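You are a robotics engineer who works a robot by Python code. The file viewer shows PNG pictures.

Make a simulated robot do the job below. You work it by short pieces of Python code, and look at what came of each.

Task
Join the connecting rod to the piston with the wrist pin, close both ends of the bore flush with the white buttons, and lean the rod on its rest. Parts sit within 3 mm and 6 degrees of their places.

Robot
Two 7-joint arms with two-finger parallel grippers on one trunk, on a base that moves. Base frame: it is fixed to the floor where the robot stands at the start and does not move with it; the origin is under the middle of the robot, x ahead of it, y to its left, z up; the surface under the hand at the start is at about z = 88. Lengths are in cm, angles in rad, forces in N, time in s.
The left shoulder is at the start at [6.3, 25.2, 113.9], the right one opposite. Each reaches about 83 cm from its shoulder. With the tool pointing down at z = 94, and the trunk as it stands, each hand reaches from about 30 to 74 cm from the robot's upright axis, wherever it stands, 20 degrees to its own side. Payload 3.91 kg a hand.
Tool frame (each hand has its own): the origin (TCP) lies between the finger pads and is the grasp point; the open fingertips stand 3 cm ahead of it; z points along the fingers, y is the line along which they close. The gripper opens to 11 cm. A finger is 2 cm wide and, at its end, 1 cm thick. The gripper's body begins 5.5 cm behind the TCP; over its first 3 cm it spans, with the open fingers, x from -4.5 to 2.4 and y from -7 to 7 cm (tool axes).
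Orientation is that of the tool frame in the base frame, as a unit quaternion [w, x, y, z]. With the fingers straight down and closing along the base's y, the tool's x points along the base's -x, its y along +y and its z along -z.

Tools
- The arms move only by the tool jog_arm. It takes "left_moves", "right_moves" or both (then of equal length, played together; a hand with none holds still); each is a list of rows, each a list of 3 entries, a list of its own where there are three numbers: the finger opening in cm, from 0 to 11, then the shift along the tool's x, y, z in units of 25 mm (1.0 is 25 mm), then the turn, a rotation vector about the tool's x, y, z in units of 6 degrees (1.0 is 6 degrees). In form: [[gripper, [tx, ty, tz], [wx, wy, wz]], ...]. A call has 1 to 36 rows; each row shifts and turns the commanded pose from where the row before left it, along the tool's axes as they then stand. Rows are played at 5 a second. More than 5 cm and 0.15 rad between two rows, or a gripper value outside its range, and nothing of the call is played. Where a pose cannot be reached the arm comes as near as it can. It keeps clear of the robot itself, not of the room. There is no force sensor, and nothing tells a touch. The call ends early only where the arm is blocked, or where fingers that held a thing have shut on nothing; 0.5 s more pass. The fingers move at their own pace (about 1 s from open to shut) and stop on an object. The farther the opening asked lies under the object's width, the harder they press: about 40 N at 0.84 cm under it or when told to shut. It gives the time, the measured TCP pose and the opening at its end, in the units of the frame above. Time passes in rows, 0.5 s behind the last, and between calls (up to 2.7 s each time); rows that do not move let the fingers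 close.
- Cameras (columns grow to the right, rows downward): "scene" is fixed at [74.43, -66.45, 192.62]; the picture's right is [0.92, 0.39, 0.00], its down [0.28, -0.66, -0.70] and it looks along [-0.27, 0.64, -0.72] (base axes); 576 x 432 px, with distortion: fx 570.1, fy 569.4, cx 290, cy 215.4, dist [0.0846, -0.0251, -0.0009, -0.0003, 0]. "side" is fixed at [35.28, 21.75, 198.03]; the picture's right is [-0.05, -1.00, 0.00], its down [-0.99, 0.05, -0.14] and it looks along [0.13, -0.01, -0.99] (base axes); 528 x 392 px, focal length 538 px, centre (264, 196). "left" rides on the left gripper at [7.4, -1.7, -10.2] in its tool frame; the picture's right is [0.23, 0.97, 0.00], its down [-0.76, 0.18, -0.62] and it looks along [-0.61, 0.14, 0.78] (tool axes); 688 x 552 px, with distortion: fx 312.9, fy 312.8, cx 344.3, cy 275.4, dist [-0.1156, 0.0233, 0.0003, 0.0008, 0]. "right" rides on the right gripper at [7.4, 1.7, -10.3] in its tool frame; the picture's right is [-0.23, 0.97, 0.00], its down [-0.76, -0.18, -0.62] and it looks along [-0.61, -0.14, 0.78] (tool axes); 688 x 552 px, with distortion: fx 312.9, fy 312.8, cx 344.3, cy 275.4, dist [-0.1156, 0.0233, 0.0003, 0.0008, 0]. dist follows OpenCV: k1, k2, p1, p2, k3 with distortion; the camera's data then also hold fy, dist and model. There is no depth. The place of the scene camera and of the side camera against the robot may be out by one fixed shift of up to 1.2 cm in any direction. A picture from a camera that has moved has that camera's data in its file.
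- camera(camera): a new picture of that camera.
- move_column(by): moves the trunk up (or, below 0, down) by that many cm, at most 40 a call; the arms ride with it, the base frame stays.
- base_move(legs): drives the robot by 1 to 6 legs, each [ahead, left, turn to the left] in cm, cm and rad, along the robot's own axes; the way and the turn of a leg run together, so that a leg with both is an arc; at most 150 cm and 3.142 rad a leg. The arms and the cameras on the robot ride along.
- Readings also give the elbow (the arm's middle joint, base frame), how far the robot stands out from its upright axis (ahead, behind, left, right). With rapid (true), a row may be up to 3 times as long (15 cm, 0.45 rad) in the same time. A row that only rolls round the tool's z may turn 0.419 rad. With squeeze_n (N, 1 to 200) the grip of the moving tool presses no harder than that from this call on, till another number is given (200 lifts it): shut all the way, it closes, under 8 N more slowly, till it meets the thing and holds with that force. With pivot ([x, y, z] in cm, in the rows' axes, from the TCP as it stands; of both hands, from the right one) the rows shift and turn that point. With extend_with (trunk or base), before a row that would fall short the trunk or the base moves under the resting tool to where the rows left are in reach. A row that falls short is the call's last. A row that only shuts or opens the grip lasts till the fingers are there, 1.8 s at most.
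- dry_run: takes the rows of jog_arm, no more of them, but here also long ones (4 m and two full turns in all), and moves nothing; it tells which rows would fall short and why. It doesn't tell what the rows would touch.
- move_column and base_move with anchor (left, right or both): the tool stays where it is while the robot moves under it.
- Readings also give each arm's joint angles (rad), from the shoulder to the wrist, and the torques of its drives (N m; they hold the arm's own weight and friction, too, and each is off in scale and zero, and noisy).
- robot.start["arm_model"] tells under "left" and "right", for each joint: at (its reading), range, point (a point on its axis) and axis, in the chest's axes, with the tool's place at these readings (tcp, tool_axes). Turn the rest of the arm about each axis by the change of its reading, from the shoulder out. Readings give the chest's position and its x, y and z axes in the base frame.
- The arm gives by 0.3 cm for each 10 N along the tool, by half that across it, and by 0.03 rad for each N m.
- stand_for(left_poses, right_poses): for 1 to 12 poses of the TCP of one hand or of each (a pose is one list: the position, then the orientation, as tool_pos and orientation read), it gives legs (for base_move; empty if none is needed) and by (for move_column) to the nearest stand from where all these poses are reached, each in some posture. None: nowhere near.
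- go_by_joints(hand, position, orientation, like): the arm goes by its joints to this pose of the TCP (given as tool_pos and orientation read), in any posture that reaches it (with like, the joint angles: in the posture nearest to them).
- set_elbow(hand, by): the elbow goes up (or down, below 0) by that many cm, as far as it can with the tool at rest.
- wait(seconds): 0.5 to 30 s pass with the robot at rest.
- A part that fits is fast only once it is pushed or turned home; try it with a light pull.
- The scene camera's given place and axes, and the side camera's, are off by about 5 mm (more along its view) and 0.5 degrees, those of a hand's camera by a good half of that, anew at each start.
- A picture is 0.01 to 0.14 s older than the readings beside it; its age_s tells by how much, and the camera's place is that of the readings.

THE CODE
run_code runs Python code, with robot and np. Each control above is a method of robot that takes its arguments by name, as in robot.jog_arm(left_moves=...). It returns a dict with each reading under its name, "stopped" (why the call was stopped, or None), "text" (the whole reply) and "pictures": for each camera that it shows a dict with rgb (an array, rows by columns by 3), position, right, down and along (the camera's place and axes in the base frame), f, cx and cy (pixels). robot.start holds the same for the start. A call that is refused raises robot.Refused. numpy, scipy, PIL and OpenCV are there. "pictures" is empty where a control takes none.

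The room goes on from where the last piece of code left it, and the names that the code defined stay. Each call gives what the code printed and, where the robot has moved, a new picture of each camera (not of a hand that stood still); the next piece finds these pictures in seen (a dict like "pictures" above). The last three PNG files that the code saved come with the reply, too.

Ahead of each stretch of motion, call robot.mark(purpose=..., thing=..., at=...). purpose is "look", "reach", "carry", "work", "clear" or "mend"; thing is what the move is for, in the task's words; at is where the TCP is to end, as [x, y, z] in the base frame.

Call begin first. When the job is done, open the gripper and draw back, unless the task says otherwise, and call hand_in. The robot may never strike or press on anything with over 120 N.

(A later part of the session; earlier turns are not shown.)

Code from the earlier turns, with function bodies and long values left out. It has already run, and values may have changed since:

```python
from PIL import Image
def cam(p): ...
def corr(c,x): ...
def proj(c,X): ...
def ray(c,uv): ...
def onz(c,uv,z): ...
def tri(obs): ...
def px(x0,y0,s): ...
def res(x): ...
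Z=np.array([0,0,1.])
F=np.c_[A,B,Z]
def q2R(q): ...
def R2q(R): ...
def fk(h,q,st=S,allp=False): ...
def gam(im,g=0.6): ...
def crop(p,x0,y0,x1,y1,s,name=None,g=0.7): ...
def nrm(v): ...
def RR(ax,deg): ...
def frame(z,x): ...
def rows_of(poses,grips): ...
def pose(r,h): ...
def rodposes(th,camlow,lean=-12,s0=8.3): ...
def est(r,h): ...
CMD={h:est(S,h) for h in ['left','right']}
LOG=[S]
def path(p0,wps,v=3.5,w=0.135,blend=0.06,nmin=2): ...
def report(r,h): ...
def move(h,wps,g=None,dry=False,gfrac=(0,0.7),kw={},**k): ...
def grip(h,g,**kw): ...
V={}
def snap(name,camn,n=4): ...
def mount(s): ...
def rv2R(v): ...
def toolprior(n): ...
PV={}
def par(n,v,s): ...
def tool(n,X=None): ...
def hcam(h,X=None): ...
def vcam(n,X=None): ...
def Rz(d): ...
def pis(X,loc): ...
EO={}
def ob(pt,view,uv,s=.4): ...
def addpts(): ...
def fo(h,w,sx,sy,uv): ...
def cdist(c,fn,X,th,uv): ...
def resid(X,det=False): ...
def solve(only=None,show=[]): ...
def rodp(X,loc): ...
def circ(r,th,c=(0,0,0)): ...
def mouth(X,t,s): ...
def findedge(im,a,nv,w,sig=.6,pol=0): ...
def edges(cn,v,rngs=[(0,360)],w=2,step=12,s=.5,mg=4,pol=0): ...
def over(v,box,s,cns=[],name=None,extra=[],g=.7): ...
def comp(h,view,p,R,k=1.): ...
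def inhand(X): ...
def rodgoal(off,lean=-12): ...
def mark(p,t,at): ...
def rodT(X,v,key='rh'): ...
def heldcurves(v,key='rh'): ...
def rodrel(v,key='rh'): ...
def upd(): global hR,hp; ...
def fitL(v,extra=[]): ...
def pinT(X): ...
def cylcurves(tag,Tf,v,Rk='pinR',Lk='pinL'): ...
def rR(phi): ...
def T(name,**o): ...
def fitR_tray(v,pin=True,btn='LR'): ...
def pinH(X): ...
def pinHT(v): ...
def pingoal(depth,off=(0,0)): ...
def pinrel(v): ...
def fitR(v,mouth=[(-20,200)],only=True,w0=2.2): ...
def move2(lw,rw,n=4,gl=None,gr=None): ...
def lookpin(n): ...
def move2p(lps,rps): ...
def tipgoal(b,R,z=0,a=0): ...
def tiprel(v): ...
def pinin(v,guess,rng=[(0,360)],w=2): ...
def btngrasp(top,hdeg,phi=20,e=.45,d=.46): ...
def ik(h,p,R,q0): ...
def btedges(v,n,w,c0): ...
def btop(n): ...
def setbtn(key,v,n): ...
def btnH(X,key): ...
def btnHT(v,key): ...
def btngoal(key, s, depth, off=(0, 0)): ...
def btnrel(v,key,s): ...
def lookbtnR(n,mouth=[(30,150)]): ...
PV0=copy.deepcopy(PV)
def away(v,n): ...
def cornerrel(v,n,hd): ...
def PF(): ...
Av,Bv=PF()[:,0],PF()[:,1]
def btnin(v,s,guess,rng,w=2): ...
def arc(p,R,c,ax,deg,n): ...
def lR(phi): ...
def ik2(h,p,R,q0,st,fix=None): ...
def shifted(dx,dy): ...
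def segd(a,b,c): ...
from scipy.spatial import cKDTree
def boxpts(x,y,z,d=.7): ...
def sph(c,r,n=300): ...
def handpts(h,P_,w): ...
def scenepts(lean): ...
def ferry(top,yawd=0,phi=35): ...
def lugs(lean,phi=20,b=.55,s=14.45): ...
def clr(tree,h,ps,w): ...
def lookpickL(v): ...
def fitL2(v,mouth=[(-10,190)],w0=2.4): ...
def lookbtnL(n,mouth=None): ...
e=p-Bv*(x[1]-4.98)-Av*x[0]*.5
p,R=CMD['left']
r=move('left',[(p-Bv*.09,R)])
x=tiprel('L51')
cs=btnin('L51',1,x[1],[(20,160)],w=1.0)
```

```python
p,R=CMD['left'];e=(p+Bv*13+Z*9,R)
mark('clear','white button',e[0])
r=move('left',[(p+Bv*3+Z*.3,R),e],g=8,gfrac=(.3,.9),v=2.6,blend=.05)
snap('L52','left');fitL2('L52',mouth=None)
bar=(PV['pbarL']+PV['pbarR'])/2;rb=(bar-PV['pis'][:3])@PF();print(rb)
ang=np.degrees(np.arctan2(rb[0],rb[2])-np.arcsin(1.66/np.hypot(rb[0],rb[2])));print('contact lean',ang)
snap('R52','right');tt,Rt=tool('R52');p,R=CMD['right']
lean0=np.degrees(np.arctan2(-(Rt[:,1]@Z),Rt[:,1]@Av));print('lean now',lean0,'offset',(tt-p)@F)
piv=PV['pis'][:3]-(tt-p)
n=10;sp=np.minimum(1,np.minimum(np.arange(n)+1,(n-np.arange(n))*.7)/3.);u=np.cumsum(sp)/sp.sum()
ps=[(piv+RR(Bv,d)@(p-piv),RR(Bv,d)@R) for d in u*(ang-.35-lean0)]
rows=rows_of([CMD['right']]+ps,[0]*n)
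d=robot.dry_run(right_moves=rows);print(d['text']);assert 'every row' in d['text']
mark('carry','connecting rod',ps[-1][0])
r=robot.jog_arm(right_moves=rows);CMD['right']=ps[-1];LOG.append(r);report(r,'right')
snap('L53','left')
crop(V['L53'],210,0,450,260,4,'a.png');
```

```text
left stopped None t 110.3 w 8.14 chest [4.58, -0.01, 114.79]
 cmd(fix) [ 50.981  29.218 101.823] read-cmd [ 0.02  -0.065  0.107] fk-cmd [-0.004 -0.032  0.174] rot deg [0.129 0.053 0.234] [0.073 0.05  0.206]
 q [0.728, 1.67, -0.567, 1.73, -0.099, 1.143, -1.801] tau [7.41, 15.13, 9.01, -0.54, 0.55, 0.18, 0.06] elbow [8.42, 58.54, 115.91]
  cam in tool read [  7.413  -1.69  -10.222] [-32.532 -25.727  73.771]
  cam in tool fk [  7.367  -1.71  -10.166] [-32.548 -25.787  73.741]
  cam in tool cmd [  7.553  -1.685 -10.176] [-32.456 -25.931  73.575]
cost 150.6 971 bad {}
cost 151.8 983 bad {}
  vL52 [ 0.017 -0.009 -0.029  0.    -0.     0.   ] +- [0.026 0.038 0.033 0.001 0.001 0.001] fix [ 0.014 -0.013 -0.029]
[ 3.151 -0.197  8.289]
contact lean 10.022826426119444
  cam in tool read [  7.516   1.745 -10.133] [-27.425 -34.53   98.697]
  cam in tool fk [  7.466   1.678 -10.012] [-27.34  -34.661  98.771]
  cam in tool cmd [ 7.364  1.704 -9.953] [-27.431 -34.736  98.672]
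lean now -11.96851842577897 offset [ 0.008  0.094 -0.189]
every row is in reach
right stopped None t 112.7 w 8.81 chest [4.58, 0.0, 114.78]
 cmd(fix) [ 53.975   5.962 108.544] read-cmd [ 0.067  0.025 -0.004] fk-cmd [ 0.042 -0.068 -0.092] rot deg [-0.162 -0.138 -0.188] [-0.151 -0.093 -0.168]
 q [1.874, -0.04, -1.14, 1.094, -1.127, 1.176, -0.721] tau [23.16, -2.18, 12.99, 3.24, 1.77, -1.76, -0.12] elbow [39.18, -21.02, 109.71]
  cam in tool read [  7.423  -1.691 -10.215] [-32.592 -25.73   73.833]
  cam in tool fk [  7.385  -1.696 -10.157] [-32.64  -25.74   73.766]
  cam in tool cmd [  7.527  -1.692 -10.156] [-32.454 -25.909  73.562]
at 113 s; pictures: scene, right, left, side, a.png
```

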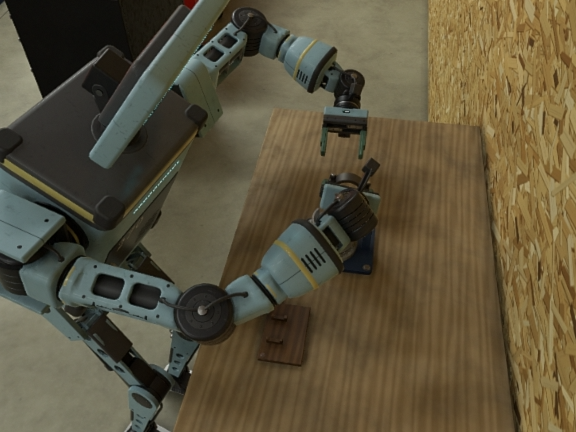

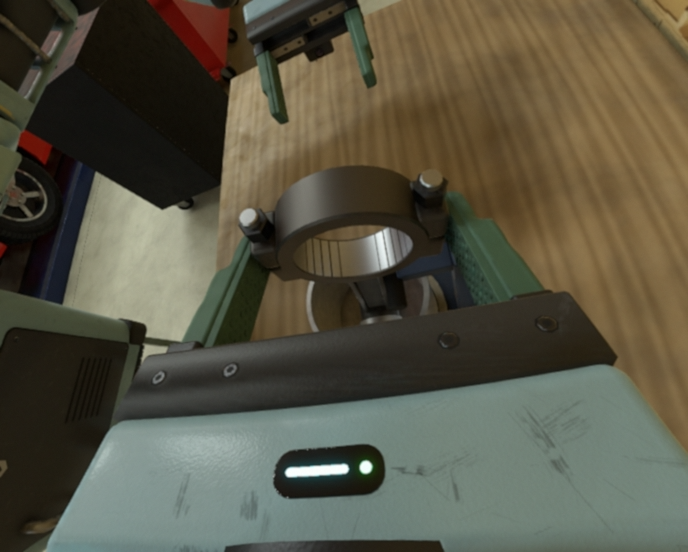

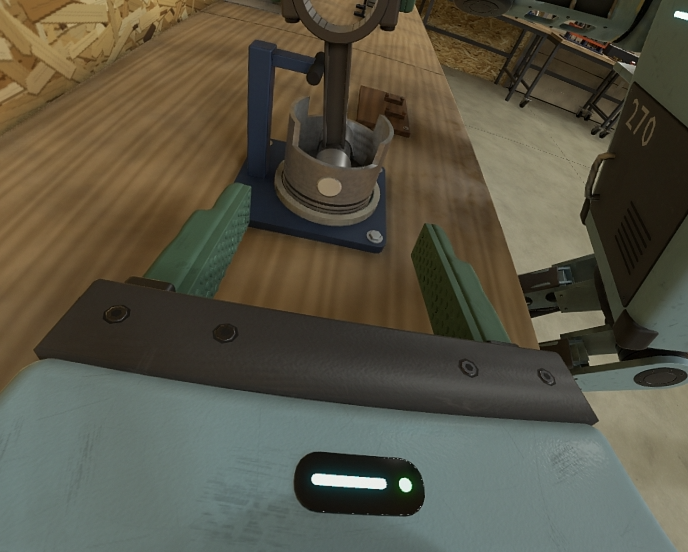

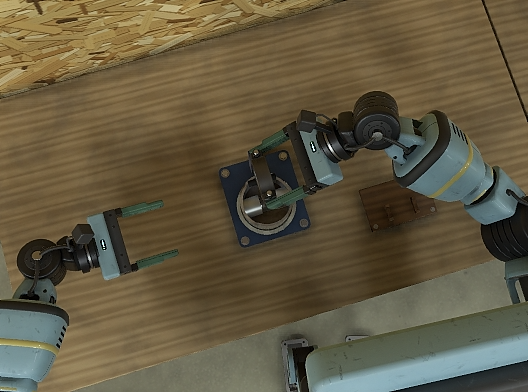

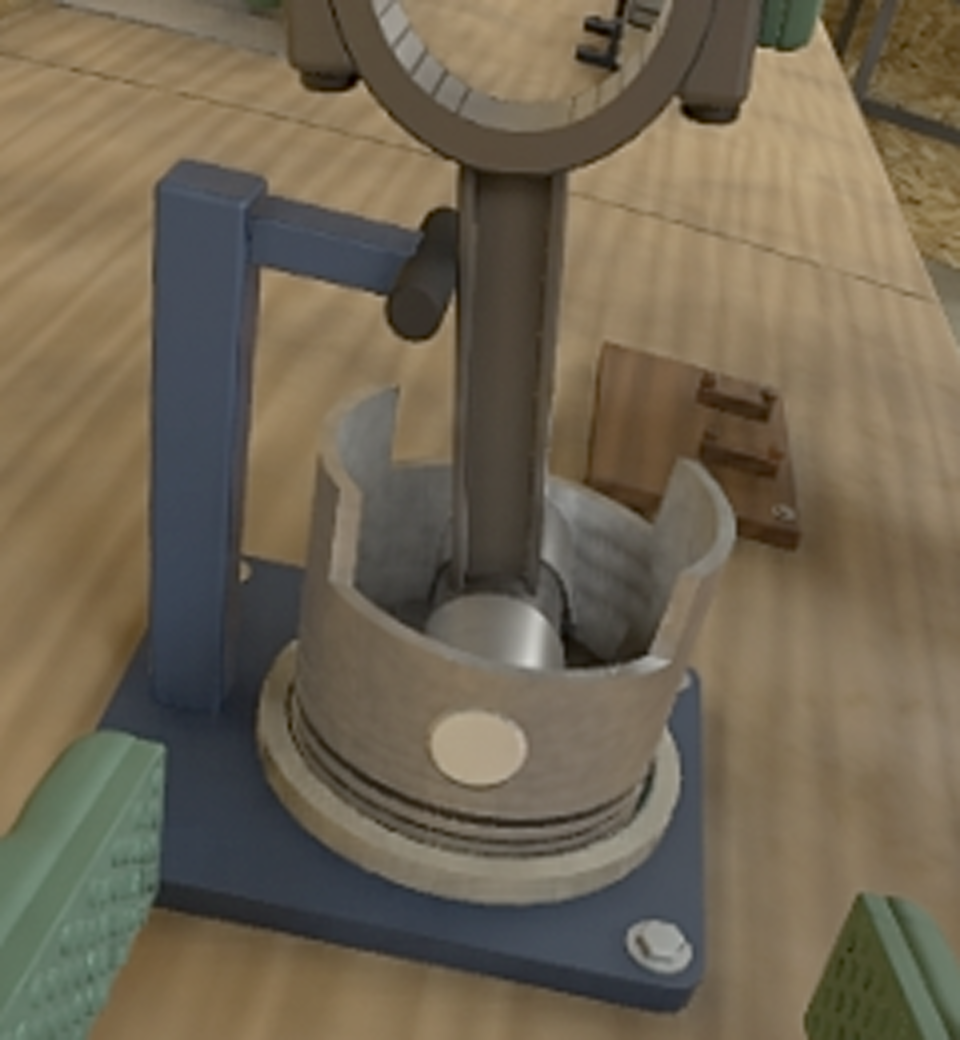

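```python
p,R=CMD['right'];M=RR(Bv,.25)
r=move('right',[(piv+M@(p-piv)-Z*.14,M@R)])
p,R=CMD['right'];e=(PV['pis'][:3]-Bv*18+Z*10.5,rR(20))
mark('clear','connecting rod',e[0])
r=grip('right',11)
wr=[(p-Bv*5,R),e]
ps=path(CMD['right'],wr,v=2.2,blend=.04);c=clr(cKDTree(scenepts(10)),'right',ps,11);print(c)
assert c.min()>.8
r=move('right',wr,v=2.2,blend=.04)
for k,n in [('left','L54'),('right','R54'),('scene','C54'),('side','S54')]: snap(n,k,6)
EO.clear();fitL2('L54',mouth=None);fitR('R54',mouth=None)
csl=btnin('L54',1,4.95,[(0,360)],w=1.0);csr=btnin('R54',-1,-5.03,[(190,350)],w=1.0)
Image.fromarray(np.hstack([crop(V['L54'],220,0,440,260,3),crop(V['R54'],270,0,490,260,3)])).save('a.png')
def zoom(v,s,cs):
    u=proj(vcam(v),pis(PV,[0,5*s,0]))[0].astype(int);b=(u[0]-22,u[1]-22,u[0]+22,u[1]+22);return np.hstack([crop(V[v],*b,12),over(v,b,12,cs)])
Image.fromarray(np.vstack([zoom('L54',1,[csl[0],'mL']),zoom('R54',-1,[csr[0],'mR'])])).save('b.png')
Image.fromarray(np.hstack([crop(V['S54'],220,145,320,245,7),crop(V['C54'],290,165,390,265,7)])).save('c.png')
```

```text
right stopped None t 113.3 w 8.81 chest [4.57, -0.01, 114.8]
 cmd(fix) [ 54.042   5.963 108.393] read-cmd [ 0.003 -0.008  0.127] fk-cmd [ 0.029 -0.146  0.093] rot deg [ 0.005 -0.328 -0.149] [-0.051 -0.326 -0.158]
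 q [1.873, -0.04, -1.138, 1.091, -1.126, 1.178, -0.724] tau [21.71, -1.22, 11.2, 3.11, 1.38, -1.44, -0.07] elbow [39.18, -21.02, 109.71]
right stopped None t 114.7 w 10.96 chest [4.55, -0.02, 114.79]
 cmd(fix) [ 54.042   5.963 108.393] read-cmd [ 0.015 -0.042 -0.103] fk-cmd [-0.025 -0.068 -0.133] rot deg [ 0.013  0.249 -0.003] [ 0.024  0.292 -0.064]
 q [1.869, -0.044, -1.138, 1.084, -1.122, 1.182, -0.724] tau [18.81, -1.28, 7.75, 2.99, 0.61, -0.46, -0.04] elbow [39.47, -21.17, 109.84]
[ 1.   1.   1.1  2.5  4.3  5.7  7.1  8.7 10.4 11.6 12.1]
right stopped None t 117.1 w 10.96 chest [4.54, -0.04, 114.79]
 cmd(fix) [ 51.742  -9.828 103.552] read-cmd [ 0.031 -0.061 -0.132] fk-cmd [ 0.072 -0.11  -0.025] rot deg [ 0.135 -0.084 -0.061] [ 0.153 -0.101 -0.16 ]
 q [1.587, 0.377, -0.976, 1.438, -1.054, 1.166, -1.025] tau [17.8, -0.42, 8.22, 3.32, 0.78, -0.31, -0.06] elbow [35.57, -35.28, 101.42]
  cam in tool read [  7.402  -1.675 -10.233] [-32.421 -25.73   73.822]
  cam in tool fk [  7.374  -1.692 -10.154] [-32.637 -25.745  73.759]
  cam in tool cmd [  7.573  -1.643 -10.139] [-32.447 -25.945  73.585]
  cam in tool read [  7.639   1.618 -10.162] [-27.324 -34.569  98.758]
  cam in tool fk [  7.559   1.593 -10.074] [-27.273 -34.659  98.702]
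  cam in tool cmd [  7.472   1.624 -10.195] [-27.281 -34.381  98.753]
cost 72.7 542 bad {}
cost 74.3 555 bad {}
  vL54 [-0.044  0.046 -0.017  0.    -0.    -0.   ] +- [0.026 0.039 0.033 0.001 0.001 0.001] fix [-0.032  0.055 -0.017]
cost 82.6 606 bad {}
cost 85.6 611 bad {}
  vR54 [ 0.029  0.037  0.024  0.     0.    -0.   ] +- [0.029 0.039 0.038 0.001 0.001 0.001] fix [0.037 0.029 0.024]
cost 104.8 641 bad {}
  bfL54 [5.002] +- [0.021] 
cost 104.8 643 bad {}
  bfR54 [-5.284] +- [0.141]
at 117 s; pictures: scene, right, side, a.png, b.png, c.png
```

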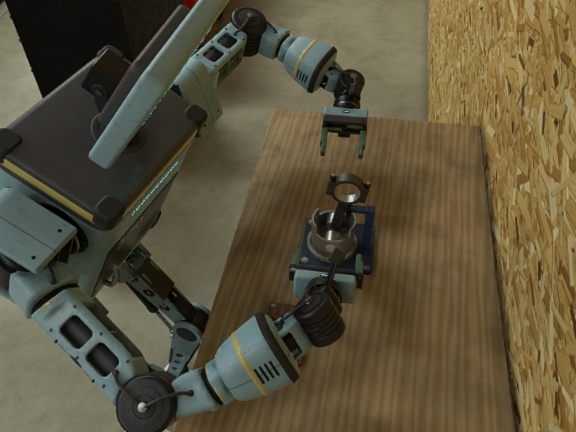

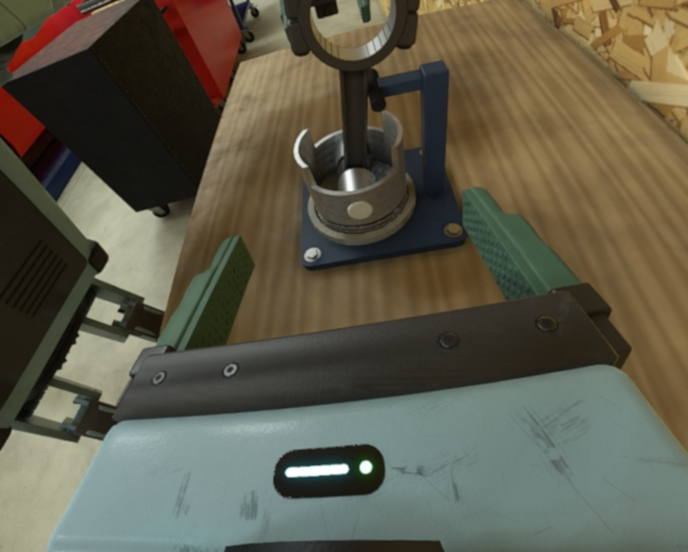

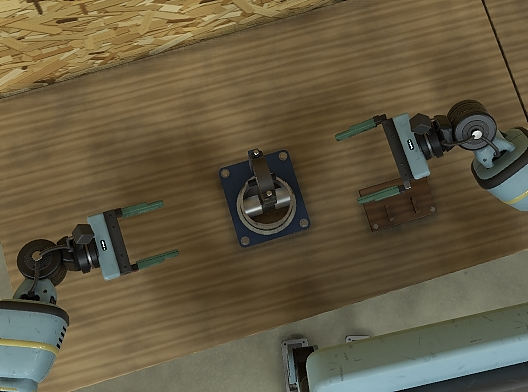

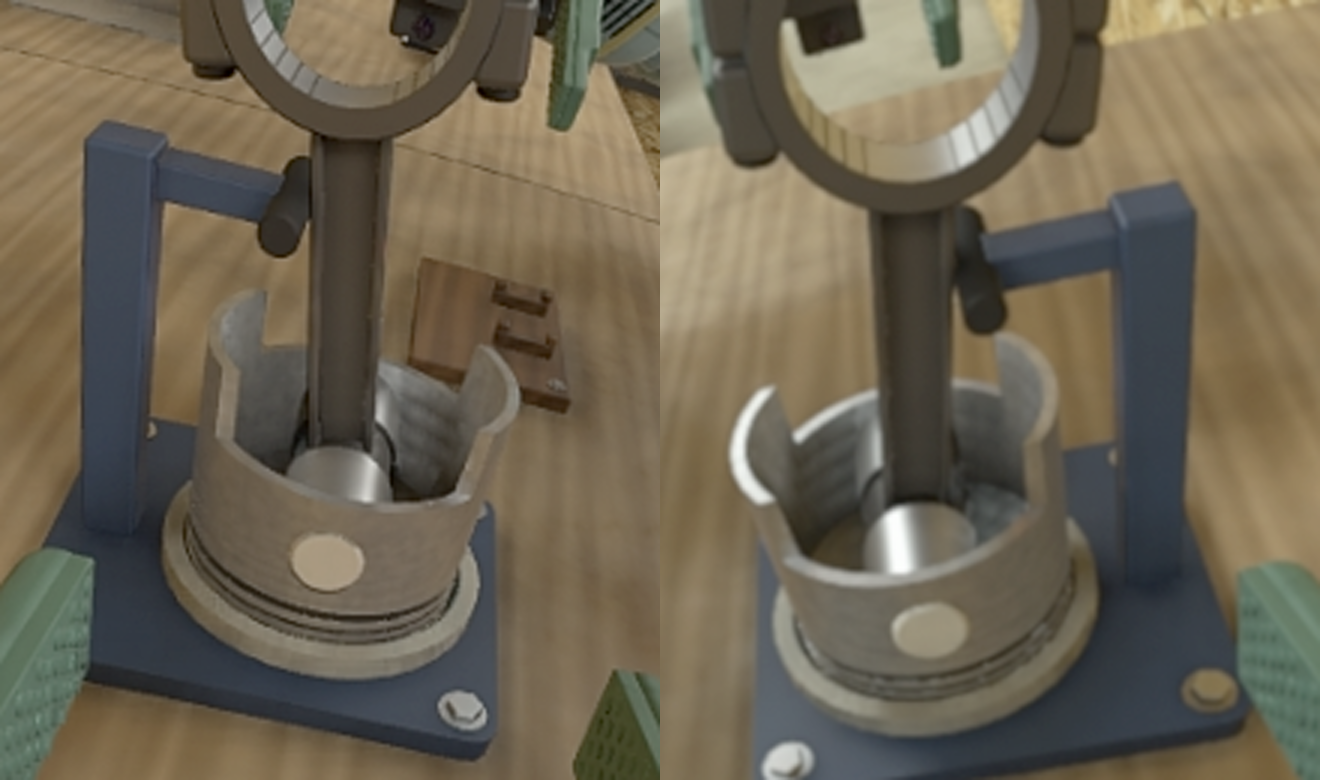

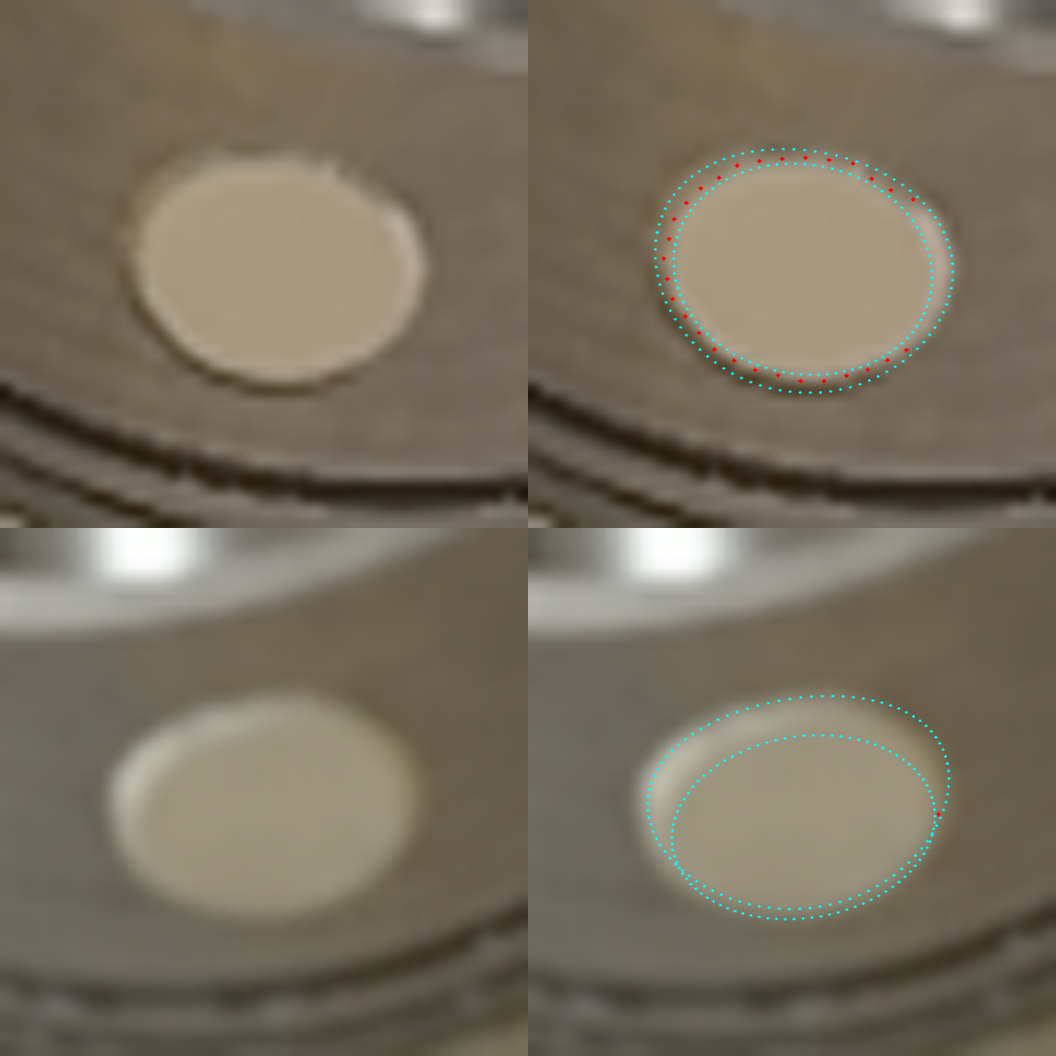

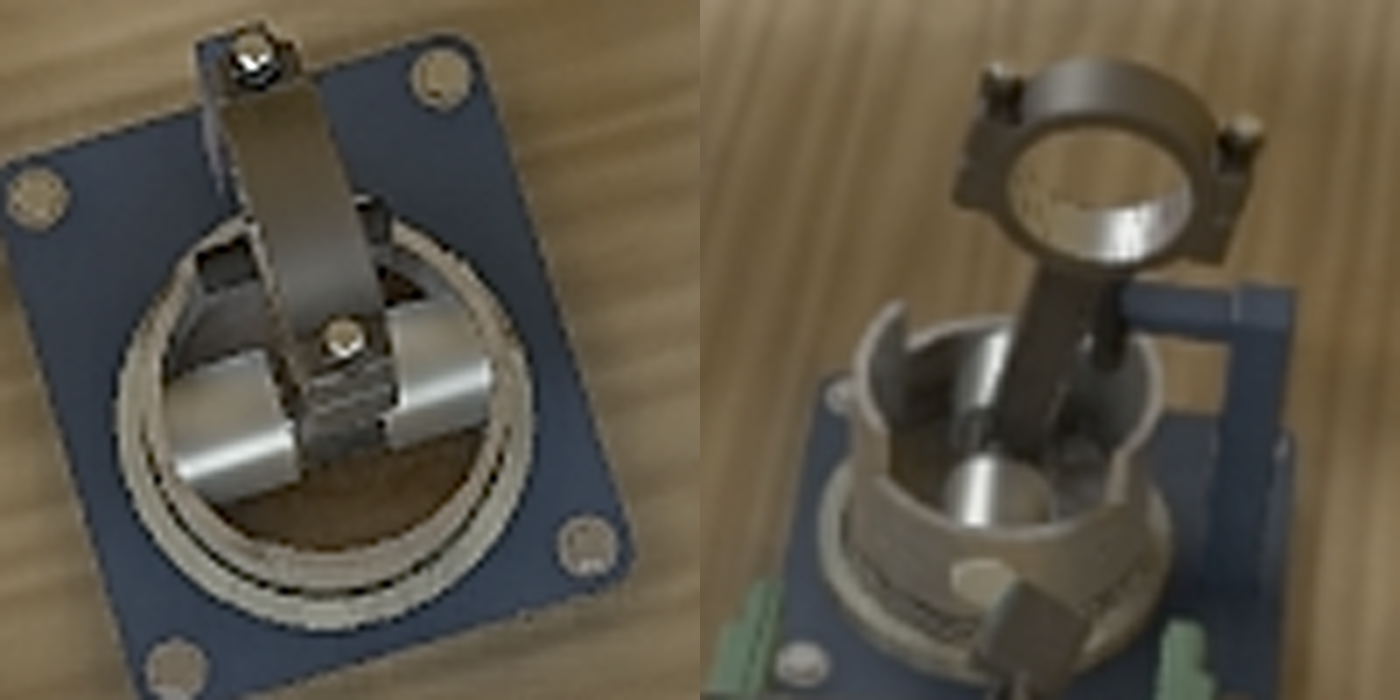

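```python
EO.pop(('bFR54','R54'),None);EO.pop(('bFL54','L54'),None)
snap('R54','right',12)
edges('mL','L54',[(215,330)],w=.8,step=10,mg=3)
edges('topI','R54',[(-30,34)],w=1.2,step=6,mg=2);edges('rimO','R54',[(226,300)],w=1.2,step=5,mg=2)
edges('mR','R54',[(30,170)],w=1.5,step=8,mg=2)
for v in ['R54','L54','S54']:
    for n in ({'R54':['bNR','bFR'],'L54':['bNL'],'S54':[]}[v]): edges('w'+n,v,[(180,360)] if v=='R54' else [(0,180)],w=1.2,step=20)
solve(only=['pis','vR54','vL54'],show=['pis','vR54','vL54']);print('piston moved',(PV['pis']-PV0['pis'])[:3]@F,(PV['pis']-PV0['pis'])[3])
PV['bfR54'][0]=-5.1
edges('bFR54','R54',[(95,175)],w=1.2,step=6,mg=1,pol=0)
a=EO[('bFR54','R54')]
for pol in [1,-1]:
    PV['bfR54'][0]=-5.12;EO.pop(('bFR54','R54'),None);edges('bFR54','R54',[(95,150)],w=1.3,step=5,mg=1,pol=pol)
    if ('bFR54','R54') in EO: print(pol,len(EO[('bFR54','R54')][0]));solve(only=['bfR54'],show=['bfR54'])
EO.pop(('bFR54','R54'),None)
# lower outline, same measure on both sides
for v,s in [('R54',-1),('L54',1)]:
    PV['bf'+v][0]=s*5.1;edges('bF'+v,v,[(235,306)],w=1.6,step=6,mg=2);solve(only=['bf'+v],show=['bf'+v])
v='R54';u=proj(vcam(v),pis(PV,[0,-5,0]))[0].astype(int);b=(u[0]-19,u[1]-16,u[0]+19,u[1]+16);ims=[]
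EO.pop(('bFR54','R54'),None)
for f_ in [-4.96,-5.1,-5.25]:
    PV['bfR54'][0]=f_;ims.append(over(v,b,13,['bFR54','mR']))
c=crop(V[v],*b,13).astype(float);c=np.clip((c-np.percentile(c,2))/(c.max()-np.percentile(c,2))*255,0,255).astype(np.uint8)
Image.fromarray(np.vstack([np.hstack([c,ims[0]]),np.hstack(ims[1:])])).save('a.png')
```

```text
cam in tool read [  7.639   1.618 -10.162] [-27.324 -34.569  98.758]
  cam in tool fk [  7.559   1.593 -10.074] [-27.273 -34.659  98.702]
  cam in tool cmd [  7.472   1.624 -10.195] [-27.281 -34.381  98.753]
cost 95.2 670 bad {}
  pis [47.991 20.093 93.033 14.014] +- [0.019 0.022 0.022 0.225] fix [51.392  8.11  93.033]
  vR54 [ 0.02   0.053 -0.029 -0.    -0.    -0.   ] +- [0.026 0.028 0.036 0.001 0.001 0.001] fix [ 0.032  0.046 -0.029]
  vL54 [-0.026  0.036 -0.012  0.    -0.    -0.   ] +- [0.028 0.035 0.04  0.001 0.001 0.001] fix [-0.016  0.041 -0.012]
piston moved [0.083 0.016 0.009] 0.2742140043878525
-1 11
cost 95.3 681 bad {}
  bfR54 [-5.198] +- [0.022] 
cost 95.8 682 bad {}
  bfR54 [-5.214] +- [0.019] 
cost 96.5 694 bad {}
  bfL54 [5.104] +- [0.023]
at 117 s; pictures: a.png
```

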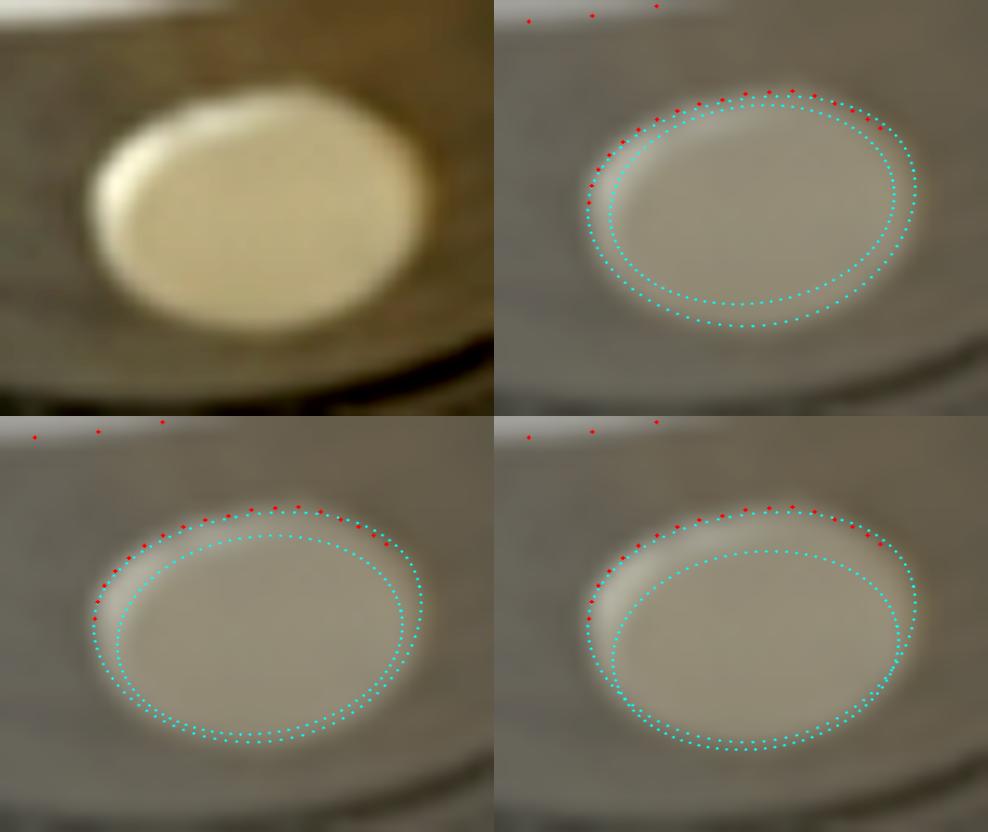

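Request:
hand_in()

```text
Handed in.
```

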